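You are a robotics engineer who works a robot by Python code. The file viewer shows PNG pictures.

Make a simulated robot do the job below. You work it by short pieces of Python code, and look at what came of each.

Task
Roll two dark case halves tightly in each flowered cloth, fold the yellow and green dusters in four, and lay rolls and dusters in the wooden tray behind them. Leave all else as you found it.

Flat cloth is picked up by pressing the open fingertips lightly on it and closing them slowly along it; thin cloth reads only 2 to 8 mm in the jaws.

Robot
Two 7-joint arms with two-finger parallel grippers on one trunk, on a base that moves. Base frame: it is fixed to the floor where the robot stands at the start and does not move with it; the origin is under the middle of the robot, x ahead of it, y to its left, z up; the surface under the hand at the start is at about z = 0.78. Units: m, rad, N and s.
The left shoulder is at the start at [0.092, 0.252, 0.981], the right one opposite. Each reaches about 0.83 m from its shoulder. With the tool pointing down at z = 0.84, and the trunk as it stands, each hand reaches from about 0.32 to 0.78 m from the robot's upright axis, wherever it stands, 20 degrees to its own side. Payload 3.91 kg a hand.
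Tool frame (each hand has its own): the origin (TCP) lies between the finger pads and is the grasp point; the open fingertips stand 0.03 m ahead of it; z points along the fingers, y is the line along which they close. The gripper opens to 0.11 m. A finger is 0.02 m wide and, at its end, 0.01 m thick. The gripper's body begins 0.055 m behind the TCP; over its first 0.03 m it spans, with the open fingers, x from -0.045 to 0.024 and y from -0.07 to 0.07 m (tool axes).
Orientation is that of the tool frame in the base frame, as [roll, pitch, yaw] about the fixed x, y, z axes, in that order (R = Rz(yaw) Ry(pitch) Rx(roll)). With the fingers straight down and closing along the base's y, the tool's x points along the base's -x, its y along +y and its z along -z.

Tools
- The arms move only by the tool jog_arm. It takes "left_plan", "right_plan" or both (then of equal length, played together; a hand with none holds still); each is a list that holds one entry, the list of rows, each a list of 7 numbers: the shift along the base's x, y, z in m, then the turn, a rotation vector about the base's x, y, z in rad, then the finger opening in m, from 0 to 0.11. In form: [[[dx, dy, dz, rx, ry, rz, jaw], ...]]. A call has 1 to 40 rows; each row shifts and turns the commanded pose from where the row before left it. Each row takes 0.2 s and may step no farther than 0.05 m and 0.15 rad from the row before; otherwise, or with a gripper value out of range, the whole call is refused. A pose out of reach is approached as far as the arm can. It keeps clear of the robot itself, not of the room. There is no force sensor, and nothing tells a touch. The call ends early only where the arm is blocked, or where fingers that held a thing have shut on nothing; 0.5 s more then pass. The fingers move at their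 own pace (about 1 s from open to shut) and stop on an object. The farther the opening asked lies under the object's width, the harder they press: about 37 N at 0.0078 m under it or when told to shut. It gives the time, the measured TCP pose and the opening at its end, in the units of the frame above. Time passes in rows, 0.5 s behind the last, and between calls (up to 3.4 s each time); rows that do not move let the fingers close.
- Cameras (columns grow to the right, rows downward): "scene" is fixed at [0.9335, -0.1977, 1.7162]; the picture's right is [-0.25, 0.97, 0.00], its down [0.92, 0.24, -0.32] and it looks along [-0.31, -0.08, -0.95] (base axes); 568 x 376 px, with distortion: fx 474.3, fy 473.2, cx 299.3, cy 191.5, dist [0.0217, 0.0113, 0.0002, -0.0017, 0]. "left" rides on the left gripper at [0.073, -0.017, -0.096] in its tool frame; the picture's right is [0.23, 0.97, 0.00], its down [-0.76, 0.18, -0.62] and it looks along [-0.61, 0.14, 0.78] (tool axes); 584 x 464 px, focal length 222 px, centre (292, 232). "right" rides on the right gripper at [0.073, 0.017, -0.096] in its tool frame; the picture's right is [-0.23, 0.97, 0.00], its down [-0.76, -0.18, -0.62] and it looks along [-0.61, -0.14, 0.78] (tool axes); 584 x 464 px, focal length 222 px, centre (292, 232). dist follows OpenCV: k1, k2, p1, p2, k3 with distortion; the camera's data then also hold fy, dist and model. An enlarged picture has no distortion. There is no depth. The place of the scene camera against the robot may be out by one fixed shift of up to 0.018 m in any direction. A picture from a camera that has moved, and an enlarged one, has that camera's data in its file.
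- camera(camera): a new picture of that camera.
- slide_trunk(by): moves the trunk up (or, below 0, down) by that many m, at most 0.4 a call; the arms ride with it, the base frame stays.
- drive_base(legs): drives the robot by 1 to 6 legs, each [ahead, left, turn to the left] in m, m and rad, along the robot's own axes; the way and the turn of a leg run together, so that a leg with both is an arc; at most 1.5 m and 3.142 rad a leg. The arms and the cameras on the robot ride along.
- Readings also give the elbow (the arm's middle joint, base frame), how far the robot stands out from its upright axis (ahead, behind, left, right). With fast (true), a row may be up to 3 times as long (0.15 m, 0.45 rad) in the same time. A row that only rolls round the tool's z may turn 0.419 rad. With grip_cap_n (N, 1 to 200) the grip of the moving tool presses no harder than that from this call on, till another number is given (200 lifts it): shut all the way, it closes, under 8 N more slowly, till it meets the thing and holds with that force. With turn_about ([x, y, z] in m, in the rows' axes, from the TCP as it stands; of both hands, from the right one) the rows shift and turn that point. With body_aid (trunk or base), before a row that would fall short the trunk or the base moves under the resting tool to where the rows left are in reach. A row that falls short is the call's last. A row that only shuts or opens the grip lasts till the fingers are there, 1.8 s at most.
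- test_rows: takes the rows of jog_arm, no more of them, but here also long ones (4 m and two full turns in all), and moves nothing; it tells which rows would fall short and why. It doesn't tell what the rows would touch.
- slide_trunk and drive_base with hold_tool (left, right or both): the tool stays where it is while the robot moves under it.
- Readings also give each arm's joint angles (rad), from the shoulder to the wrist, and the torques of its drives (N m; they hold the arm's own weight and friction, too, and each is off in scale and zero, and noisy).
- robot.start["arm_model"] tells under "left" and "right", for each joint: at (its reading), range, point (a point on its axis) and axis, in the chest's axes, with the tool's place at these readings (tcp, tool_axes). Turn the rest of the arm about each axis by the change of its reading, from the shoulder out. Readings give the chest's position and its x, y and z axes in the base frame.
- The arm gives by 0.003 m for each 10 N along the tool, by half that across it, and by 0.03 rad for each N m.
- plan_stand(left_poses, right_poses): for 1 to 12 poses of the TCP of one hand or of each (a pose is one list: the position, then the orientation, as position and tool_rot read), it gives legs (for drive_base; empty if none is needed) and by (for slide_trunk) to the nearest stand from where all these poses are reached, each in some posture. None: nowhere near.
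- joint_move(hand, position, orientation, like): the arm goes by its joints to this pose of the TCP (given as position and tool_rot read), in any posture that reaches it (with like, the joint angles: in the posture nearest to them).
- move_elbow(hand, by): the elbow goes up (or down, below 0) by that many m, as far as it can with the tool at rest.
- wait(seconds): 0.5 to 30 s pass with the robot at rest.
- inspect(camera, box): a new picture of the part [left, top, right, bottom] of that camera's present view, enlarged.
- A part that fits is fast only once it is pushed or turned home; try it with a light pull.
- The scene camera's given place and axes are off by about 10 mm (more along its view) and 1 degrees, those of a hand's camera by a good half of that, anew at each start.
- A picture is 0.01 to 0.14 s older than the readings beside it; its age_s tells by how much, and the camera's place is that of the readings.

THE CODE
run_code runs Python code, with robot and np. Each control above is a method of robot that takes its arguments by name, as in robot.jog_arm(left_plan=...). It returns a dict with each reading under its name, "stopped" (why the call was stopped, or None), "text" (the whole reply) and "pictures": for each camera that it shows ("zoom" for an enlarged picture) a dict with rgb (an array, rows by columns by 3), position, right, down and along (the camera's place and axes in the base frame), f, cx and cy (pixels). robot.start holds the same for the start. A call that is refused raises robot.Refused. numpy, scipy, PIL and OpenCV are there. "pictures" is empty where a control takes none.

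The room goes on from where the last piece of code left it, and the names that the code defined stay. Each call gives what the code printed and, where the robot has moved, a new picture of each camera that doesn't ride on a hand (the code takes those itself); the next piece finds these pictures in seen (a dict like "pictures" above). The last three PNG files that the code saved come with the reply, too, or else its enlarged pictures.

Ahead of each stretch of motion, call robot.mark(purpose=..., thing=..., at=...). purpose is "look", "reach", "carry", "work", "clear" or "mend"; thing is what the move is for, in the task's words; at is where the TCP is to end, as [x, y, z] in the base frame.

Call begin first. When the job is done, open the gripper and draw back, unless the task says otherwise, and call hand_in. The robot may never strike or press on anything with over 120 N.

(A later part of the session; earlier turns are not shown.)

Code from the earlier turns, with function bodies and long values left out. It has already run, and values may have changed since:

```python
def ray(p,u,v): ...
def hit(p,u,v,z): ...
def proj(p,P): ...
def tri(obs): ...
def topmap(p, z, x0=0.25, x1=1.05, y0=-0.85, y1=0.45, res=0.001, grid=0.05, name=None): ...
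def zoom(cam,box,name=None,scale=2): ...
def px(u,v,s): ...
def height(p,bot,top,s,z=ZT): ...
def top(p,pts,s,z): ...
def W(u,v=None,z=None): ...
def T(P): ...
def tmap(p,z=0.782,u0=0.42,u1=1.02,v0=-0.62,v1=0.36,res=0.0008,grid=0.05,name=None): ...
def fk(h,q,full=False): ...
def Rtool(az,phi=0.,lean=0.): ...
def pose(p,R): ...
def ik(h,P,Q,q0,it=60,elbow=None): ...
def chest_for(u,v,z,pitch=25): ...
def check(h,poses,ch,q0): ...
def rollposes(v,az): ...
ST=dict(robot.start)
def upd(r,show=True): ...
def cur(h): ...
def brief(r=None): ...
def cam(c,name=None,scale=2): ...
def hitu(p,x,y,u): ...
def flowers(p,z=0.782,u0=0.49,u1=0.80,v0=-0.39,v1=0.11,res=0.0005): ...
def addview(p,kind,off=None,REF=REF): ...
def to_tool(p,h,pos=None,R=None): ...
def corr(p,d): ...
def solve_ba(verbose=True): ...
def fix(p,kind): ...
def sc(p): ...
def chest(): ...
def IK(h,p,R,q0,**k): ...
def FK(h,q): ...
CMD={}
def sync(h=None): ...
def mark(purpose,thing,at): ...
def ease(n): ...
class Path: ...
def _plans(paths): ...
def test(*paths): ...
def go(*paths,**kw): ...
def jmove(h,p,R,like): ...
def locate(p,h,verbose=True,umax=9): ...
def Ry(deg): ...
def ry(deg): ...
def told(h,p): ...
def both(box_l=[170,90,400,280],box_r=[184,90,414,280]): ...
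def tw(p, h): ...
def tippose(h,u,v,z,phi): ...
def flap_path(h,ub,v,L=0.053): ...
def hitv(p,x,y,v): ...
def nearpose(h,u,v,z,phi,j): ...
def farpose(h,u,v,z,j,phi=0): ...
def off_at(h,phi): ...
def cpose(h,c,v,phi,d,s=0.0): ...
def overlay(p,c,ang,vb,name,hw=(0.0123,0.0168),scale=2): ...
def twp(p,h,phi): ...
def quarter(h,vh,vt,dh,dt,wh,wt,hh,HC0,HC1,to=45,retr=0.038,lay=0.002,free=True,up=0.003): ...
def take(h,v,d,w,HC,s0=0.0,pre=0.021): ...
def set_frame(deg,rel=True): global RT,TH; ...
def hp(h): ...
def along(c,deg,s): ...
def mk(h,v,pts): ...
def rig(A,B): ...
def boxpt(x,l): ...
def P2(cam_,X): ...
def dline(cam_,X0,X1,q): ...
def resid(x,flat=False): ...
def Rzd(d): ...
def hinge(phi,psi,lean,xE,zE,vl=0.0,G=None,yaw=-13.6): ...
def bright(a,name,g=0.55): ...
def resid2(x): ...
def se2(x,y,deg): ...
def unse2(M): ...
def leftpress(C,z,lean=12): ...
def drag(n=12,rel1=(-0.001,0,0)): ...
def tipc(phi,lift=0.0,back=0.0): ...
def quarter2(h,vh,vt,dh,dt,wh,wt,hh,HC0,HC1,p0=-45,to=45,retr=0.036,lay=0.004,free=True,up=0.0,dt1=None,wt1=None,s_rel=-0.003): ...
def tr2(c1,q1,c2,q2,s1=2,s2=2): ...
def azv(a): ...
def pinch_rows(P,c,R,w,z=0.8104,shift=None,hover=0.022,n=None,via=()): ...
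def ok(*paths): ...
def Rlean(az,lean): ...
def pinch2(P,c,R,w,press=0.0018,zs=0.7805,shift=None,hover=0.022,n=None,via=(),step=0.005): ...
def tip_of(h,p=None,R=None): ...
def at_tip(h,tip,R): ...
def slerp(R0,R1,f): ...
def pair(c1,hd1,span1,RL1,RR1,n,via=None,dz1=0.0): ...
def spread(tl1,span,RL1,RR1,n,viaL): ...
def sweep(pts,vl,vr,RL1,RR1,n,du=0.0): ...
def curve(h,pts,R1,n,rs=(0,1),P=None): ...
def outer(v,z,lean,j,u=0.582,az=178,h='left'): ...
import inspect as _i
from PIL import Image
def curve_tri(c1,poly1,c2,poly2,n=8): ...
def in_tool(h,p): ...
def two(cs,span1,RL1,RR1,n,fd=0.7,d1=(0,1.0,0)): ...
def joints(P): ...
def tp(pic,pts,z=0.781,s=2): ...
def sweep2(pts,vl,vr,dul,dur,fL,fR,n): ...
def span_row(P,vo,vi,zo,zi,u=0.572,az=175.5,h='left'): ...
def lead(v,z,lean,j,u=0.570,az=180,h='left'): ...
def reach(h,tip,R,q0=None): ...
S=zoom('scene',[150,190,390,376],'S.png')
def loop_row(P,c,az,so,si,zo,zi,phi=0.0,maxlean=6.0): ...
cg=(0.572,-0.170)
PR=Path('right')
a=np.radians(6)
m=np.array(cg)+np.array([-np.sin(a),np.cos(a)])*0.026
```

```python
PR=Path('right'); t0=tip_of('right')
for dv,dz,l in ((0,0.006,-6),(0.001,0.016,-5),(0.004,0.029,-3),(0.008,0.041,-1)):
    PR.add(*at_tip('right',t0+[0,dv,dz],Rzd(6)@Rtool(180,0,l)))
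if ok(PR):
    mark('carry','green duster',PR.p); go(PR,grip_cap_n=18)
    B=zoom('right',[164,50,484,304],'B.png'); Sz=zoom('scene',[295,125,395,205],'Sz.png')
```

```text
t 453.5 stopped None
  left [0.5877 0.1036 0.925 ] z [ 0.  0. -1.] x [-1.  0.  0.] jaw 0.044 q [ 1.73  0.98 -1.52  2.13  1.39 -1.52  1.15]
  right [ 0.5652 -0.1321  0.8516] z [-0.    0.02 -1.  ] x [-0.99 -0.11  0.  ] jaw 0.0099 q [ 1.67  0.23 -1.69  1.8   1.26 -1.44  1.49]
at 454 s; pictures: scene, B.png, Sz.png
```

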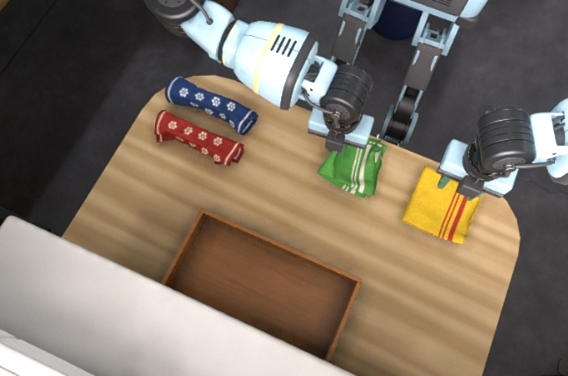

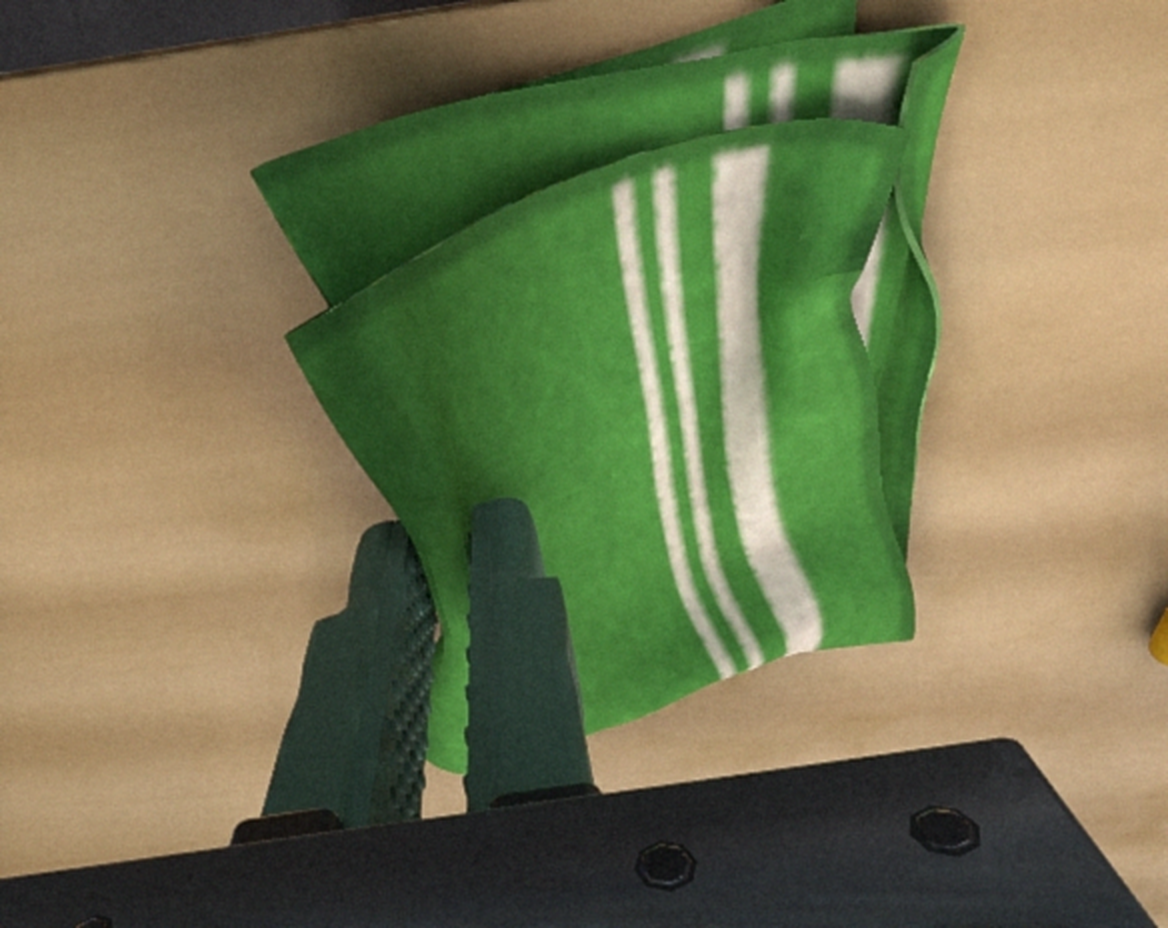

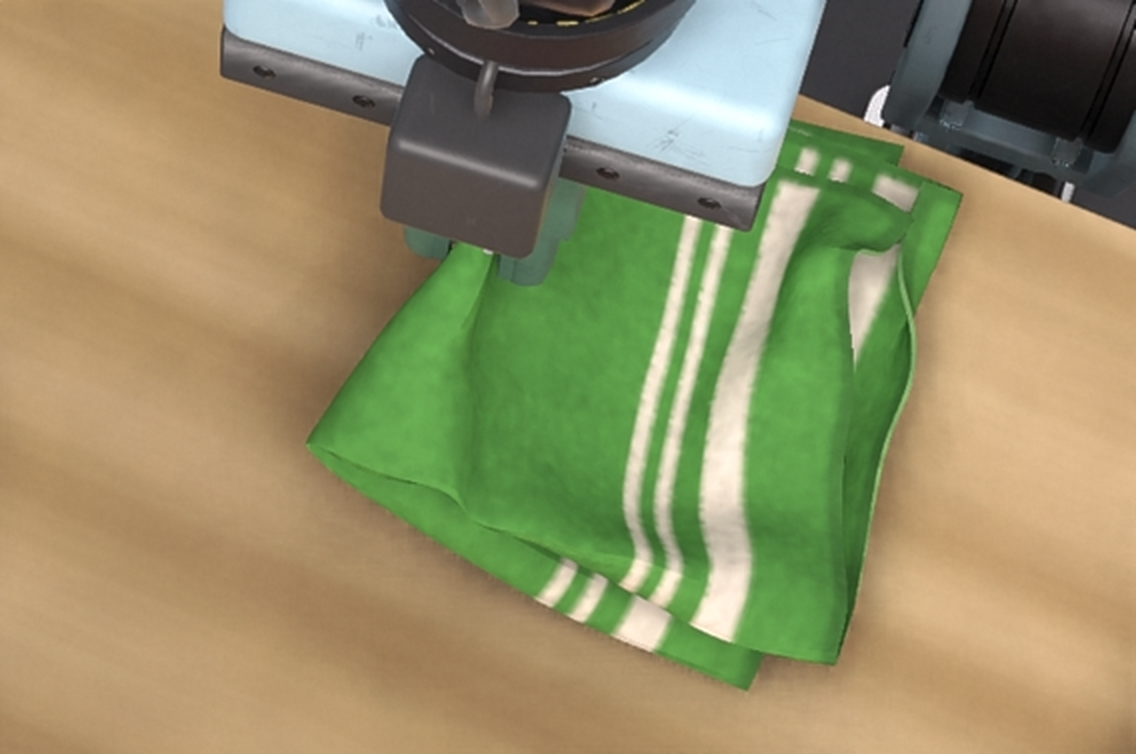

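```python
PR=Path('right')
curve('right',[(0.572,-0.118,0.865),(0.590,-0.118,0.910),(0.640,-0.140,0.950),(0.68,-0.160,0.96)],Rtool(180,-6,0),9,(0,1),PR)
PR.hold(2)
if ok(PR):
    mark('carry','green duster',PR.p); go(PR)
    B=zoom('right',[164,50,484,304],'B.png'); Sz=zoom('scene',[260,110,380,220],'Sz.png'); A=cam('left'); Image.fromarray(A['rgb']).resize((1168,928),Image.LANCZOS).save('/tmp/A.png')
```

```text
dev right [-0.0009  0.0012 -0.0004] 0.007
t 456.0 stopped None
  left [0.5877 0.1033 0.925 ] z [ 0.  0. -1.] x [-1.  0.  0.] jaw 0.044 q [ 1.73  0.98 -1.52  2.13  1.39 -1.52  1.15]
  right [ 0.6726 -0.1552  0.9882] z [ 0.11 -0.   -0.99] x [-0.99 -0.   -0.11] jaw 0.0099 q [ 1.9   0.26 -1.52  1.62  1.41 -1.59  1.35]
at 457 s; pictures: scene, B.png, Sz.png, A.png
```

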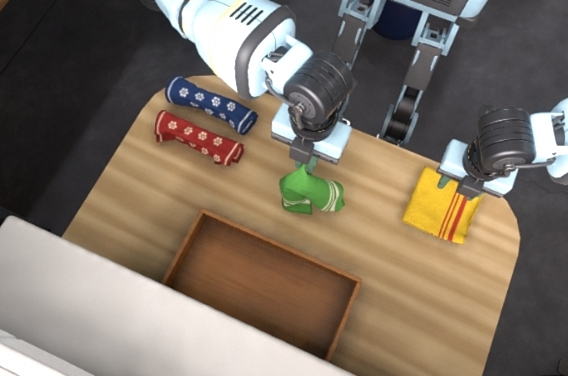

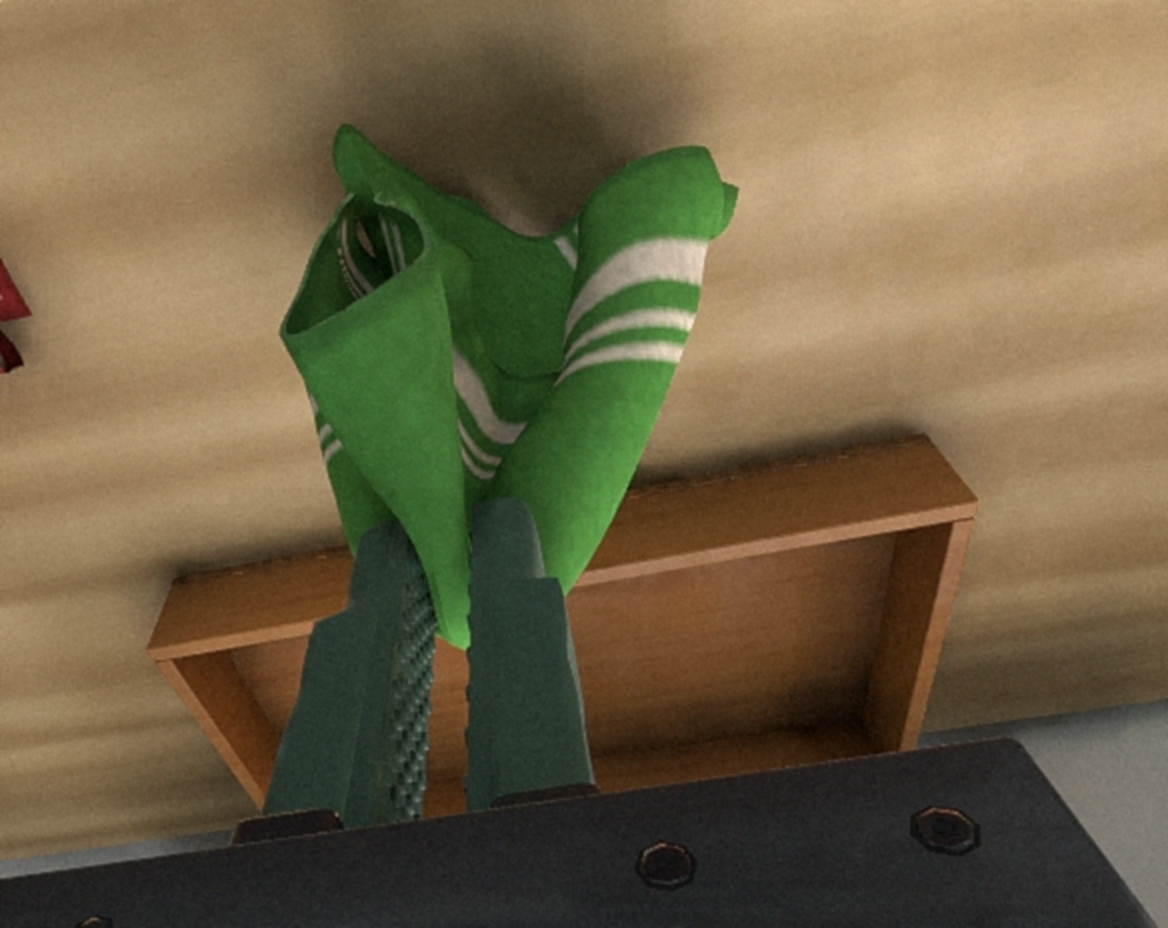

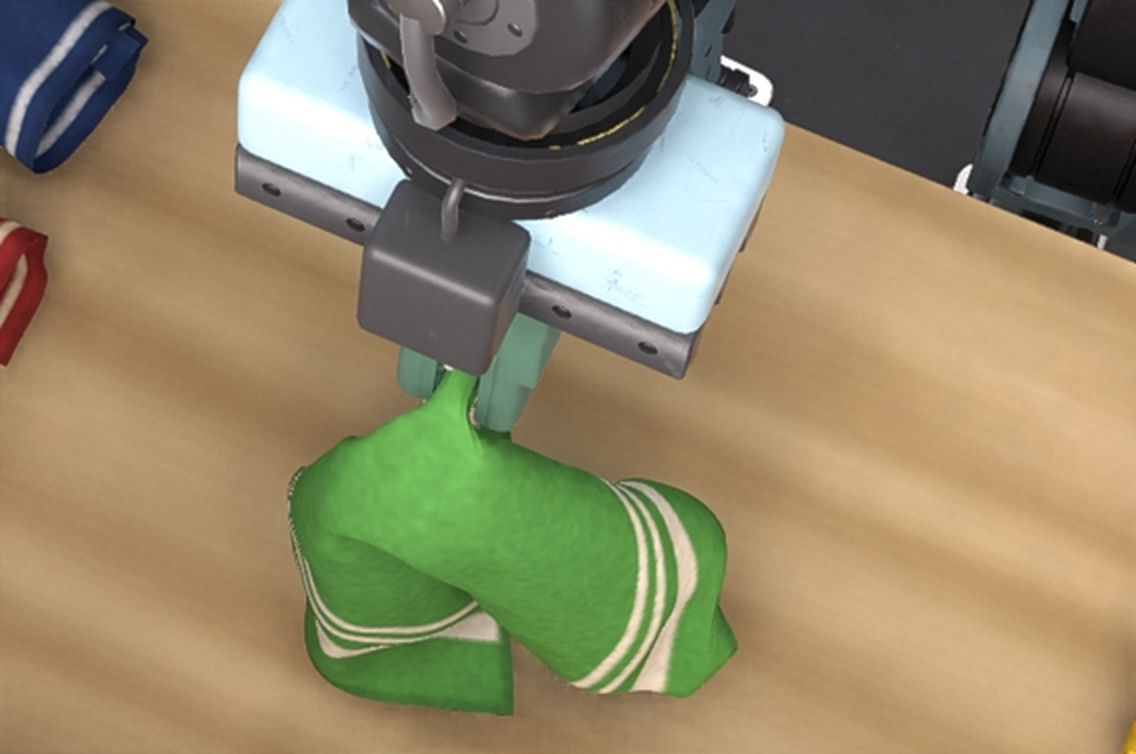

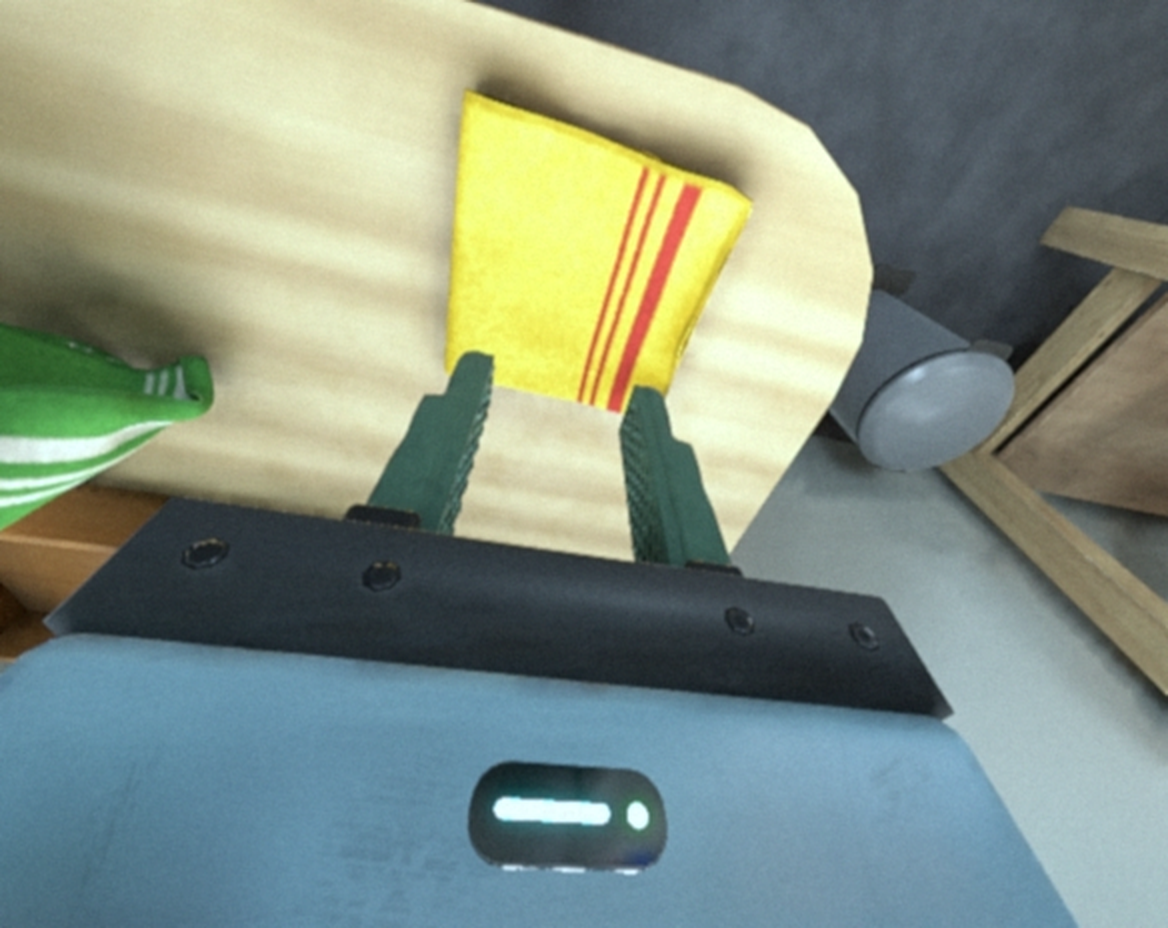

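```python
mark('carry','green duster',CMD['right'][0]+np.array([0.06,0,0]))
r=robot.drive_base(legs=[[0.06,0,0]]); print(r['stopped'],r['robot x, y, heading'])
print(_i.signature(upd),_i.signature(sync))
upd(r); sync(); print(tip_of('left'),tip_of('right'),CMD['left'][2],CMD['right'][2], r['right_gripper_width'])
B=zoom('right',[164,50,484,304],'B.png'); Sz=zoom('scene',[250,140,370,250],'Sz.png')
```

```text
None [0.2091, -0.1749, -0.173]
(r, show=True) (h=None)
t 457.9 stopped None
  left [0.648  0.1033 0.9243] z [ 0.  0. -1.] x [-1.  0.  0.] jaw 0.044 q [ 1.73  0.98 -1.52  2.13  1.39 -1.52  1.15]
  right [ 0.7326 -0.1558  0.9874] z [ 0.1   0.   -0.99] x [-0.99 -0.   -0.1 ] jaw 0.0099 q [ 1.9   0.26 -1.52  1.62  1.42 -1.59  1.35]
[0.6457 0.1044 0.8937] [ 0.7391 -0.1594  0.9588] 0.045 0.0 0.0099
at 459 s; pictures: scene, B.png, Sz.png
```

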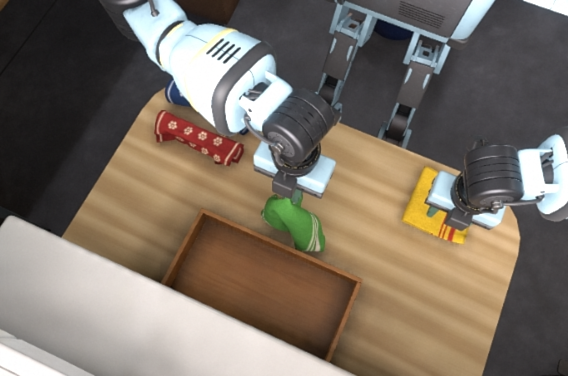

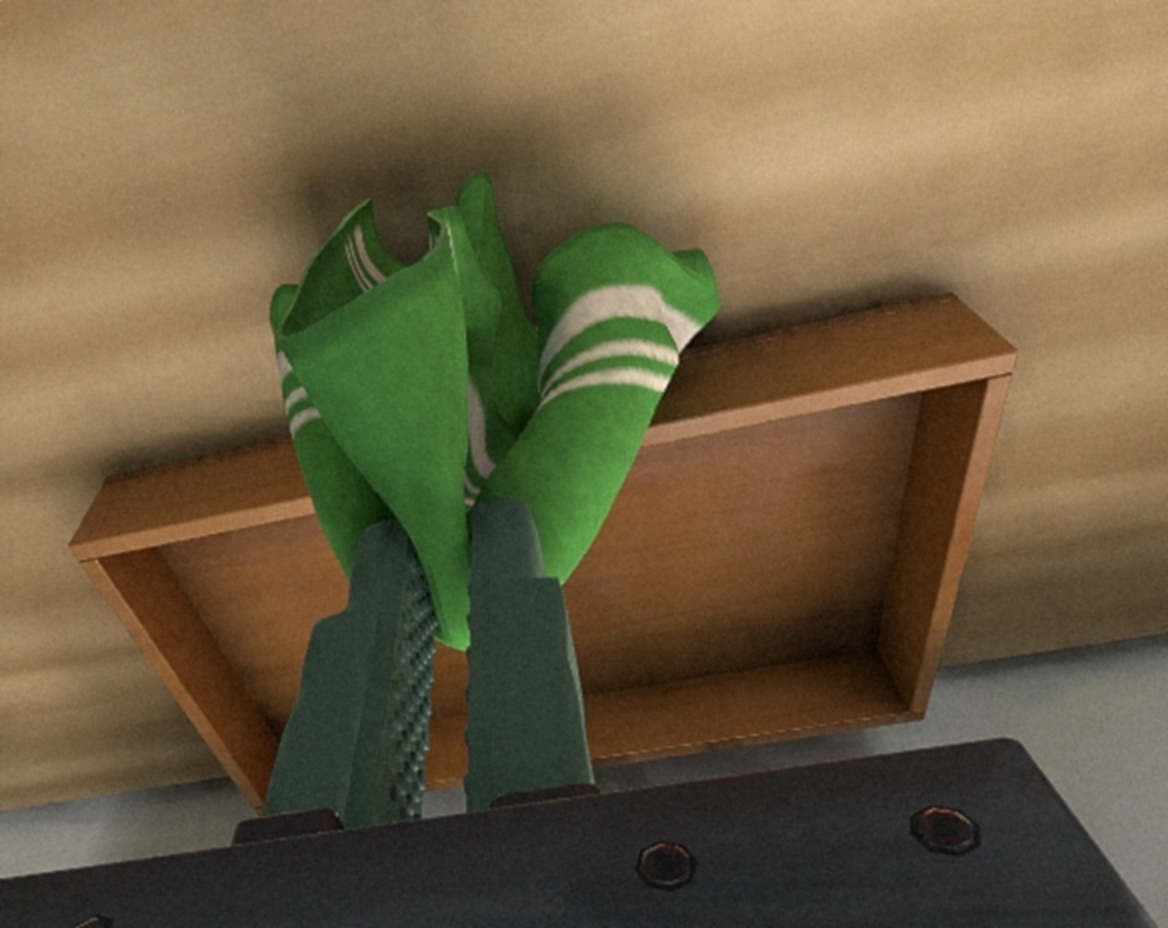

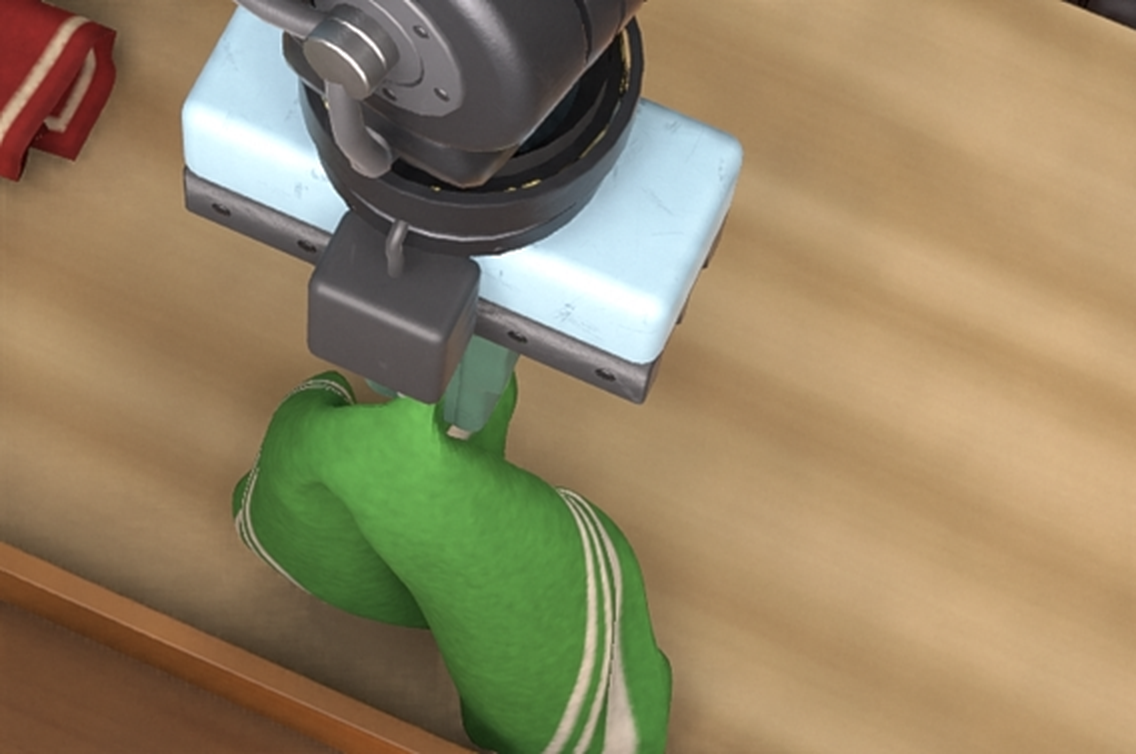

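```python
Sz=zoom('scene',[250,180,340,265],'Sz.png'); B=zoom('right',[225,85,375,235],'B.png'); A=zoom('left',[0,120,160,280],'A.png')
```

```text
at 459 s; pictures: Sz.png, B.png, A.png
```

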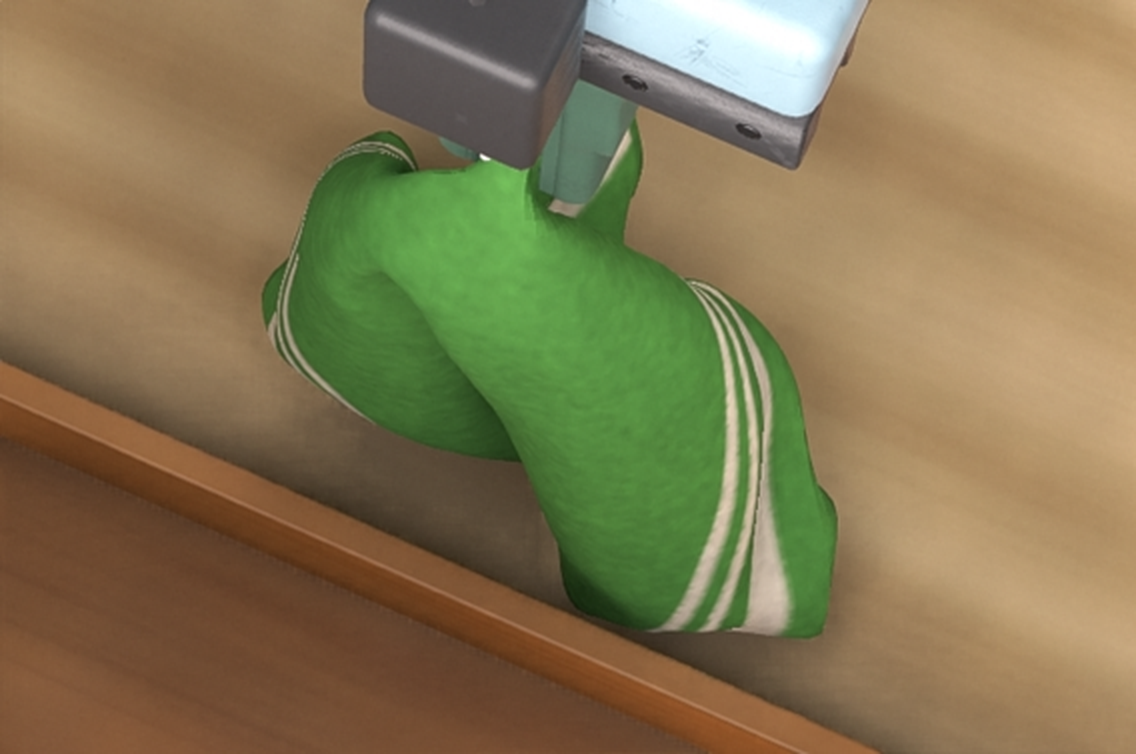

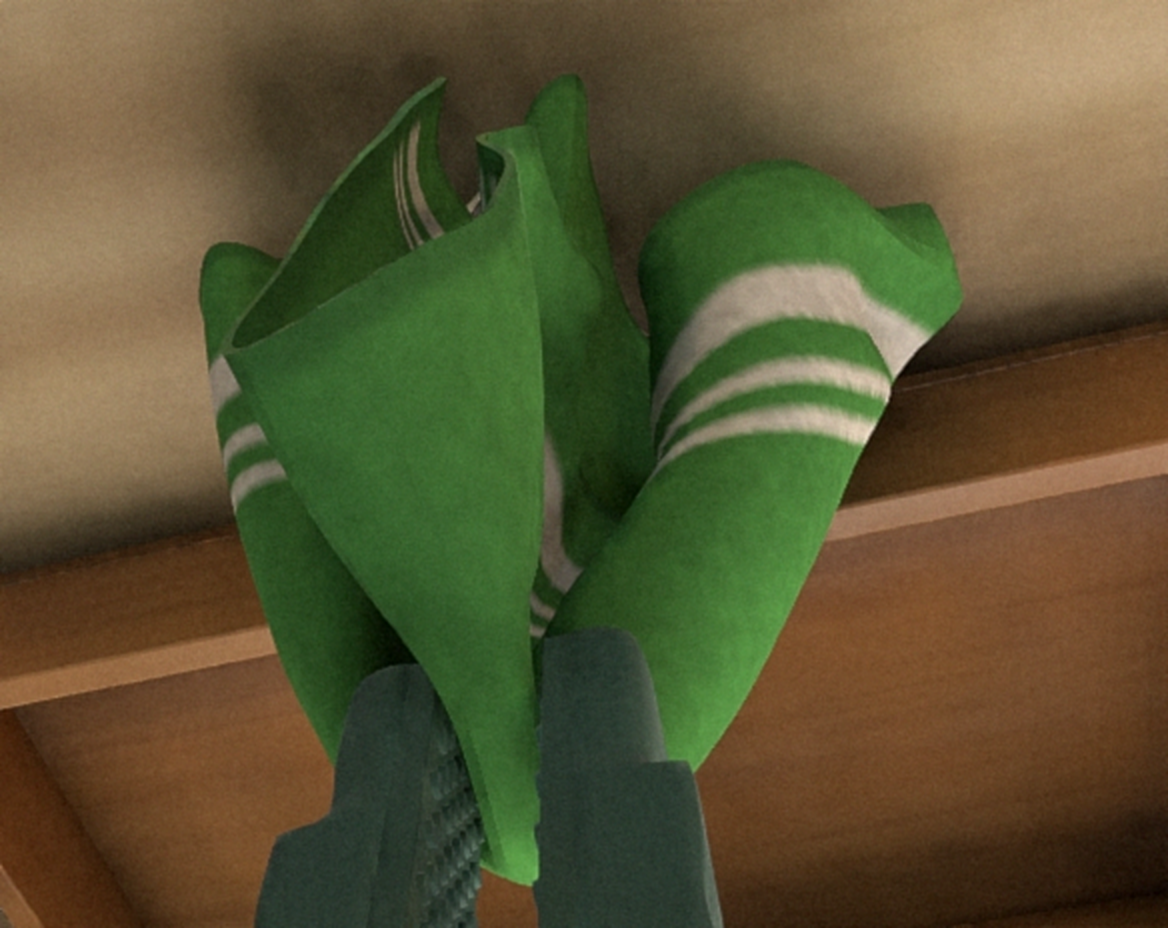

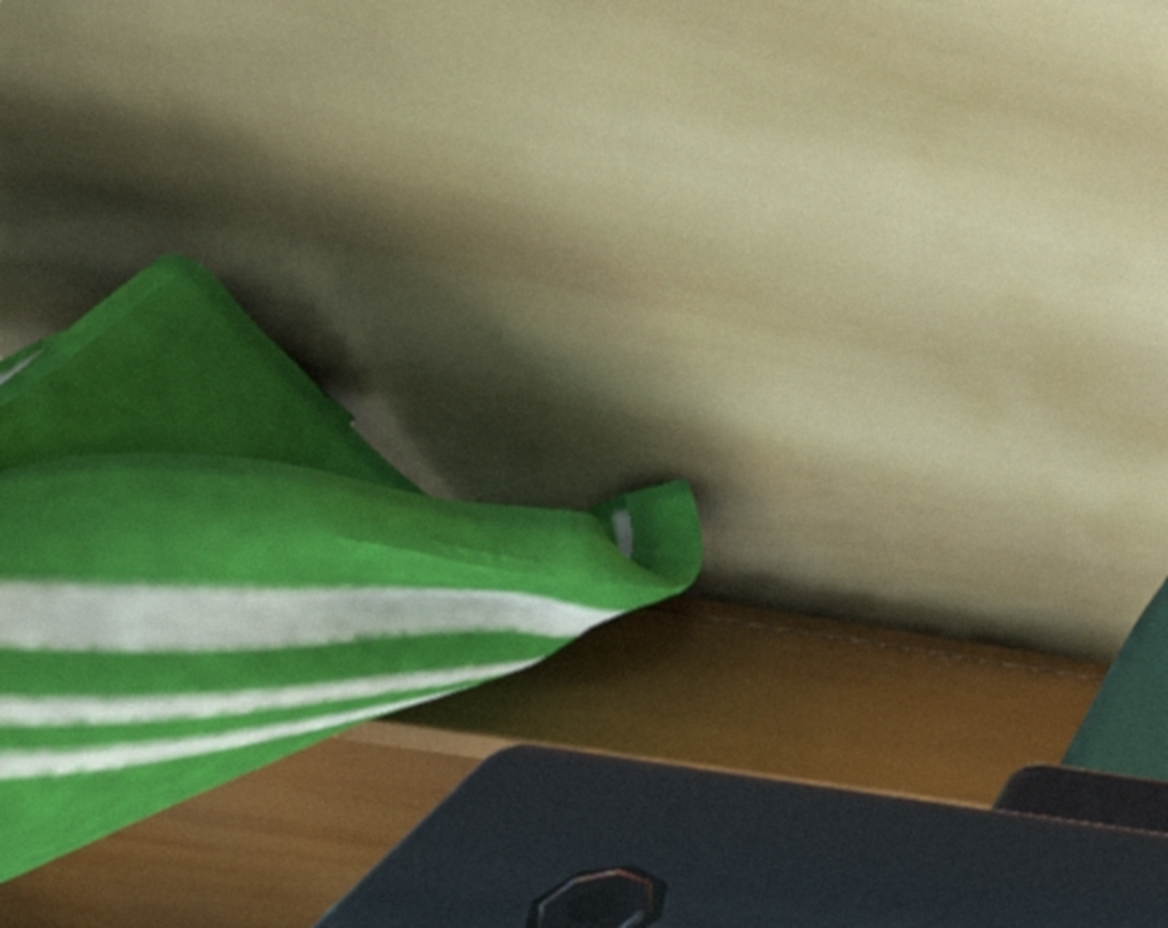

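```python
print(tr2(A,(175,255),B,(570,75)),tr2(A,(690,480),B,(930,205)))
PR=Path('right'); PR.to(*at_tip('right',(0.66,-0.19,1.11),Rtool(180,-12)),n=14,via=[told('right',(0.72,-0.16,1.10))])
PL=Path('left'); PL.to(*at_tip('left',(0.645,-0.02,0.915),Rlean(95,66)),j=0.05,n=17,via=[told('left',(0.645,0.09,0.96))])
PR.hold(5);PL.hold(2)
print(joints(PL)[-1],joints(PR)[-1])
if ok(PL,PR):
    mark('mend','green duster',PL.p); go(PL,PR)
    A=zoom('left',[130,60,450,314],'A.png'); Sz=zoom('scene',[210,90,360,220],'Sz.png'); B=zoom('right',[200,70,400,229],'B.png')
```

```text
(array([ 0.7114, -0.14  ,  0.8126]), [0.0001, 0.0001]) (array([ 0.751 , -0.0782,  0.7983]), [0.0006, 0.0006])
(array([ 0.59,  0.76, -0.37,  2.04,  1.72, -1.1 , -0.98]), 0.0, 0.48) (array([ 2.36,  0.39, -1.55,  1.96,  1.77, -1.59,  1.56]), 0.0, 0.42)
t 463.1 stopped None
  left [0.6442 0.0058 0.929 ] z [ 0.08 -0.91 -0.4 ] x [-0.04  0.4  -0.92] jaw 0.05 q [ 1.21  1.12 -1.25  2.04  2.22 -0.6  -1.26]
  right [ 0.6492 -0.1865  1.1385] z [ 0.21 -0.   -0.98] x [-0.98 -0.   -0.21] jaw 0.0099 q [ 2.2   0.38 -1.38  1.96  1.68 -1.75  1.58]
at 464 s; pictures: scene, A.png, Sz.png, B.png
```

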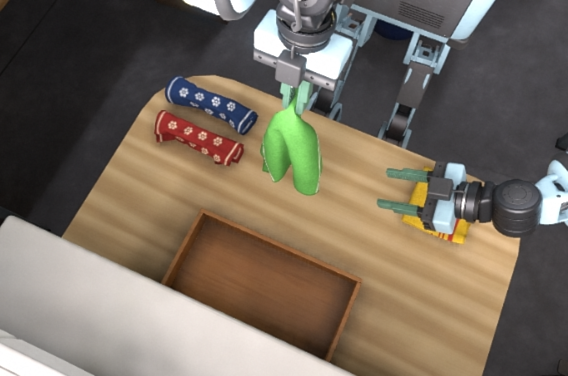

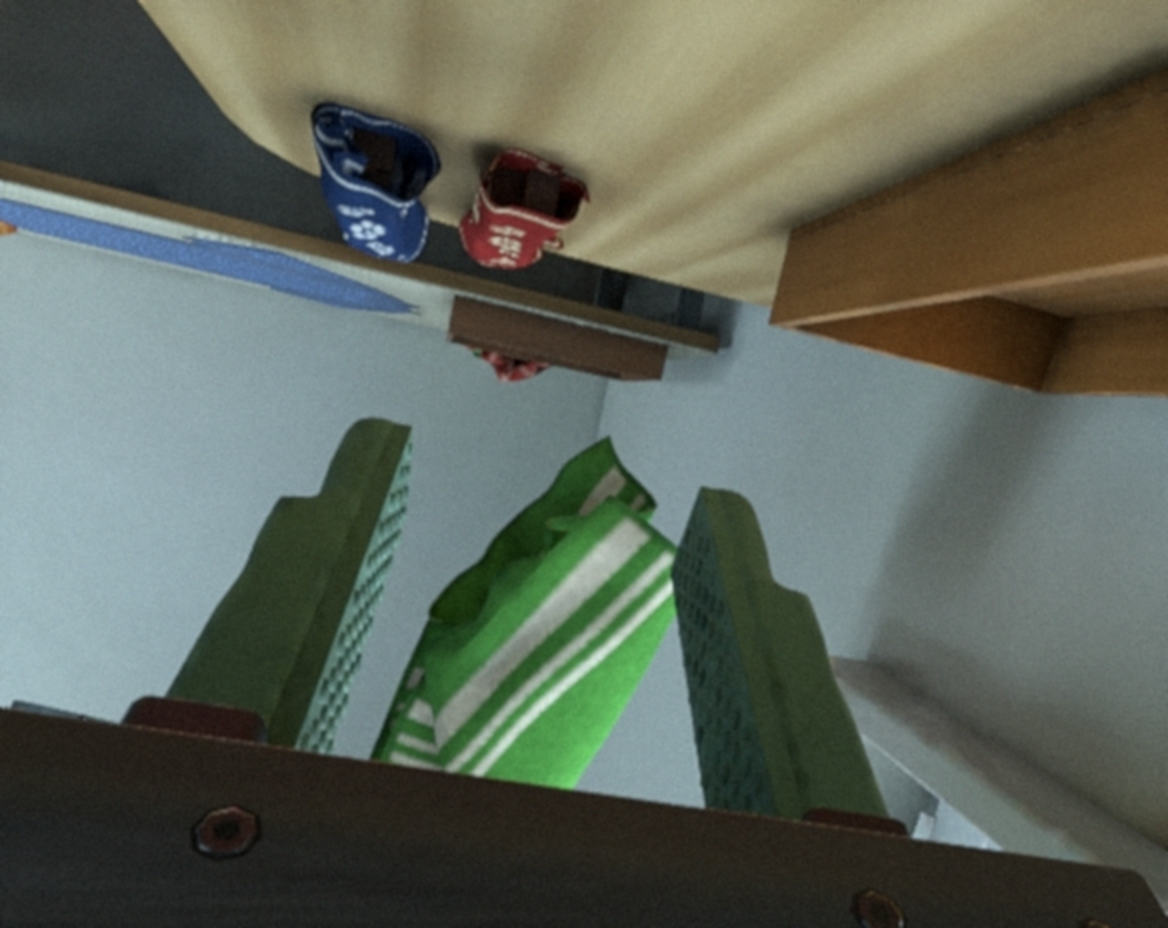

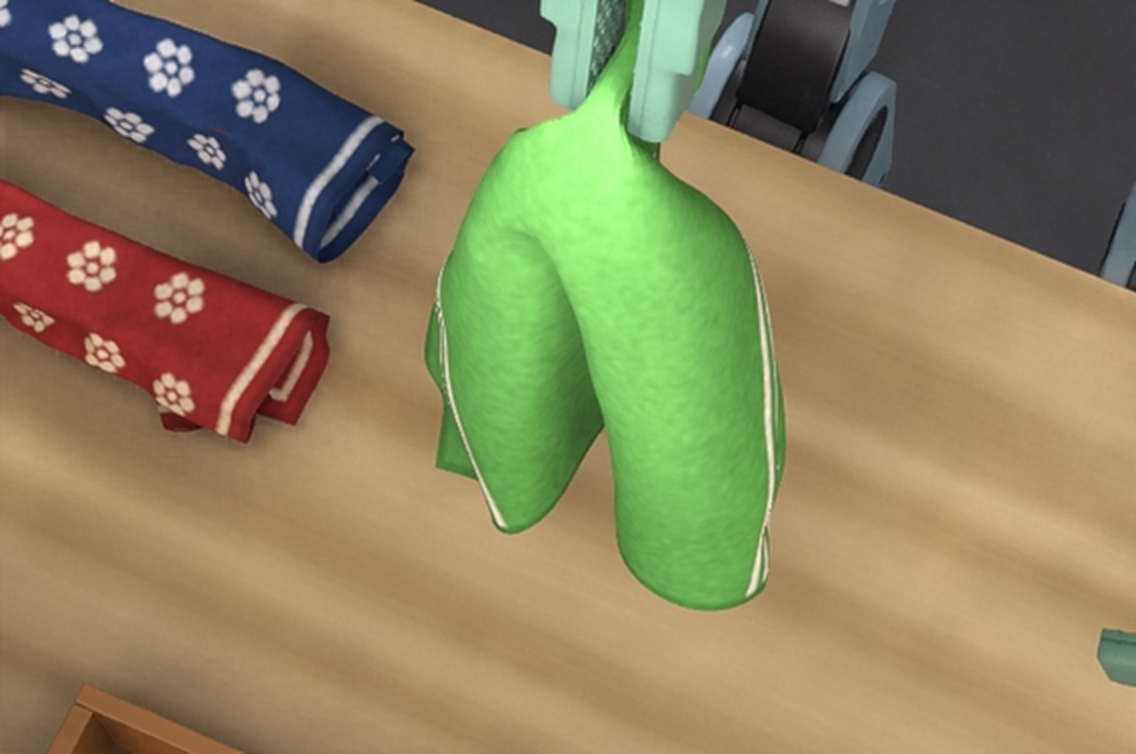

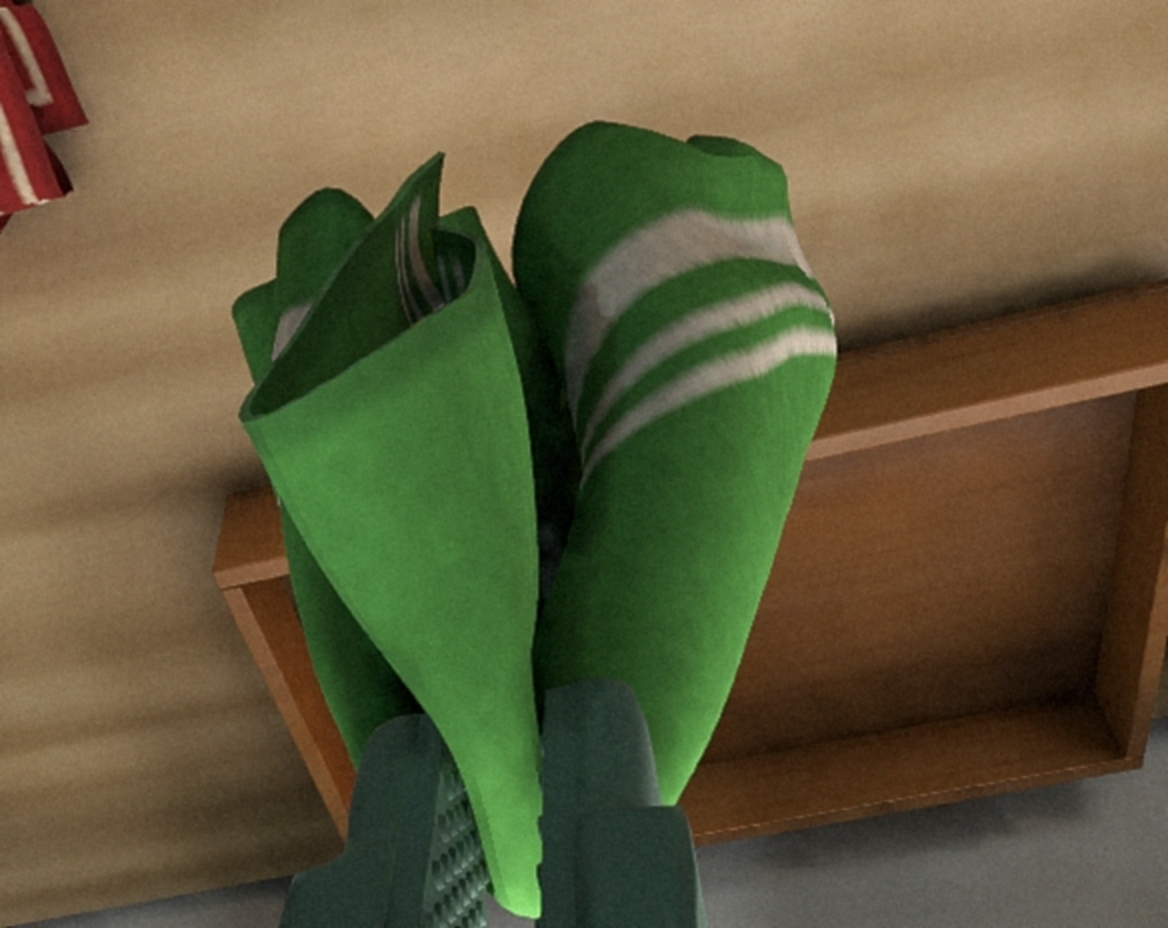

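```python
print('far low corner',tr2(A,(609,436),Sz,(437,466)))
A2=zoom('left',[240,170,330,242],'A.png'); bright(A2,'A.png',0.7); B2=zoom('right',[280,80,360,144],'B.png'); bright(B2,'B.png',0.7)
```

```text
far low corner (array([ 0.6916, -0.2293,  0.9044]), [0.002, 0.002])
at 464 s; pictures: A.png, B.png
```

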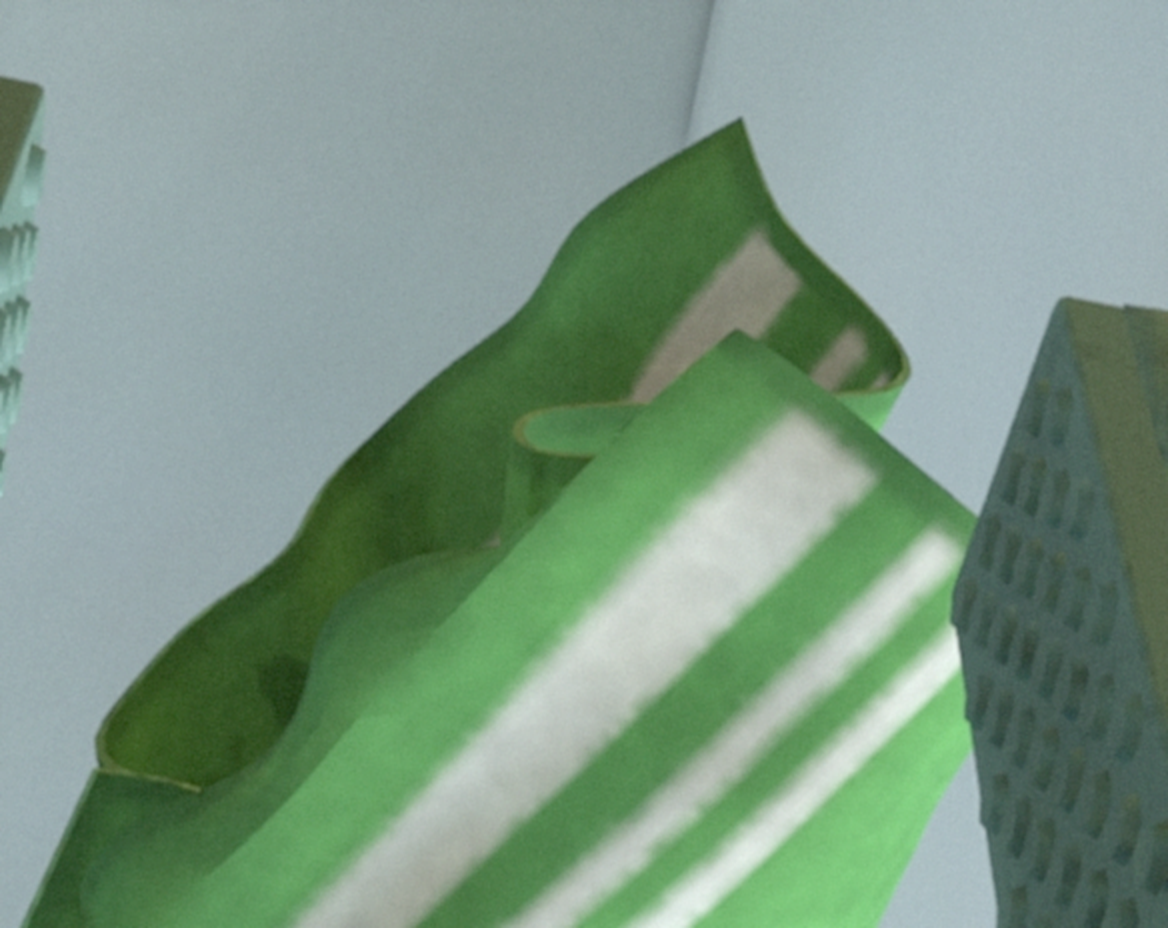

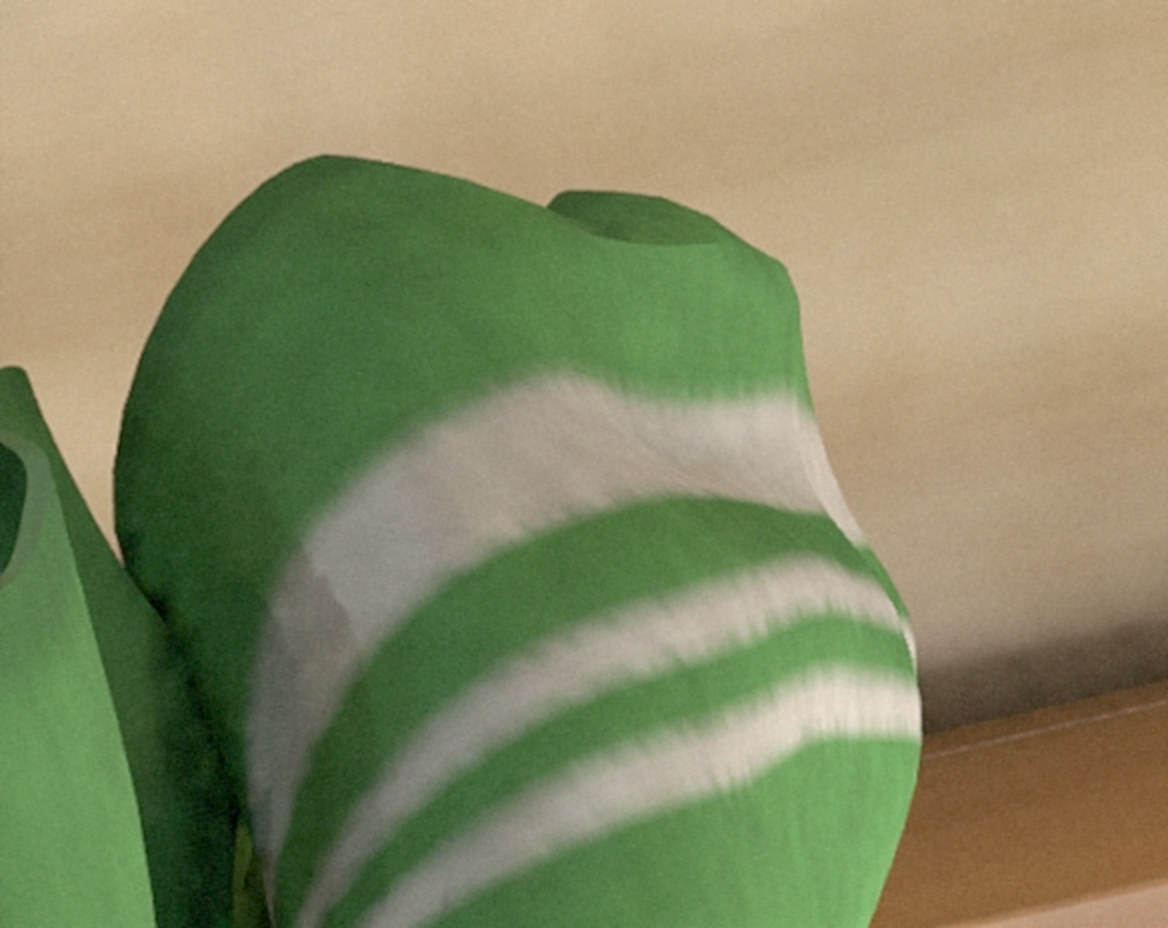

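```python
for z,ph in ((1.17,-10),(1.17,-18),(1.19,-18)):
    R=Rtool(-90,ph,-12); PR=Path('right'); PR.to(*at_tip('right',(0.69,-0.20,z),R),n=15)
    print('R',z,ph,ok(PR),joints(PR)[-1])
for lean in (95,105,115):
    for az in (90,105):
        R=Rlean(az,lean); PL=Path('left'); PL.to(*at_tip('left',(0.63,-0.17,0.975),R),n=12)
        print('L',lean,az,ok(PL),joints(PL)[-1])
```

```text
R 1.17 -10 True (array([ 2.32,  0.5 , -1.39,  1.83,  1.84, -1.58, -0.21]), 0.0, 0.42)
R 1.17 -18 True (array([ 2.32,  0.53, -1.38,  1.94,  1.72, -1.55, -0.15]), 0.0, 0.46)
R 1.19 -18 True (array([ 2.36,  0.52, -1.37,  1.9 ,  1.76, -1.57, -0.17]), 0.0, 0.44)
L 95 90 True (array([ 0.56,  0.28, -0.43,  1.93,  1.79, -1.04, -1.17]), 0.0, 0.58)
L 95 105 True (array([ 0.45,  0.35, -0.51,  2.1 ,  1.59, -0.69, -1.06]), 0.0, 0.41)
L 105 90 True (array([ 0.49,  0.17, -0.36,  1.84,  1.92, -1.11, -1.36]), 0.0, 0.57)
L 105 105 True (array([ 0.35,  0.18, -0.39,  2.  ,  1.8 , -0.82, -1.38]), 0.0, 0.51)
L 115 90 True (array([ 0.45,  0.07, -0.31,  1.73,  2.05, -1.19, -1.52]), 0.0, 0.47)
L 115 105 True (array([ 0.3 ,  0.05, -0.31,  1.88,  1.98, -0.95, -1.62]), 0.0, 0.45)
at 464 s; pictures: scene
```

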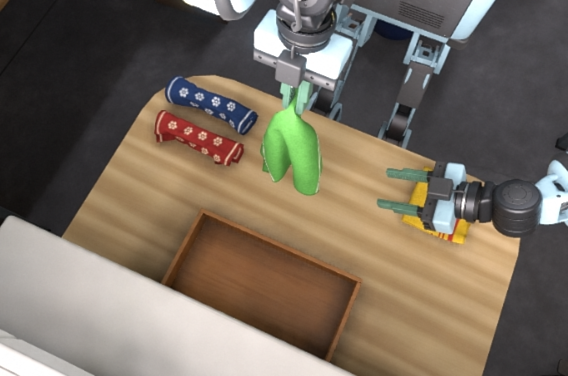

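```python
PR=Path('right'); PR.to(*at_tip('right',(0.69,-0.20,1.18),Rtool(-90,-6,-12)),n=15); PR.hold(4)
PL=Path('left'); PL.to(*at_tip('left',(0.635,-0.075,0.96),Rlean(95,105)),n=13)
print(ok(PL,PR), IK('left',PL.p,PL.R,np.array(ST['left_joint angles'])))
if ok(PL,PR):
    mark('mend','green duster',PL.p); go(PL,PR)
    A=zoom('left',[150,60,430,282],'A.png'); Sz=zoom('scene',[210,100,360,230],'Sz.png'); B=zoom('right',[200,70,400,229],'B.png')
```

```text
True (array([ 0.3799,  0.2322, -0.1183,  1.8619,  2.0055, -1.248 , -1.3894]), 0.0, 0.63, array([0.318 , 0.1852, 0.8559]))
  dev right [-0.0013 -0.      0.0013] 0.005
t 467.7 stopped None
  left [ 0.6344 -0.0473  0.9534] z [ 0.09 -0.96  0.26] x [ 0.03 -0.26 -0.97] jaw 0.05 q [ 0.59  0.71 -0.65  1.87  2.61 -0.83 -1.82]
  right [ 0.6822 -0.2027  1.2093] z [ 0.1   0.21 -0.97] x [ 0.02 -0.98 -0.21] jaw 0.0097 q [ 2.2   0.45 -1.22  1.75  1.83 -1.74 -0.2 ]
at 469 s; pictures: scene, A.png, Sz.png, B.png
```

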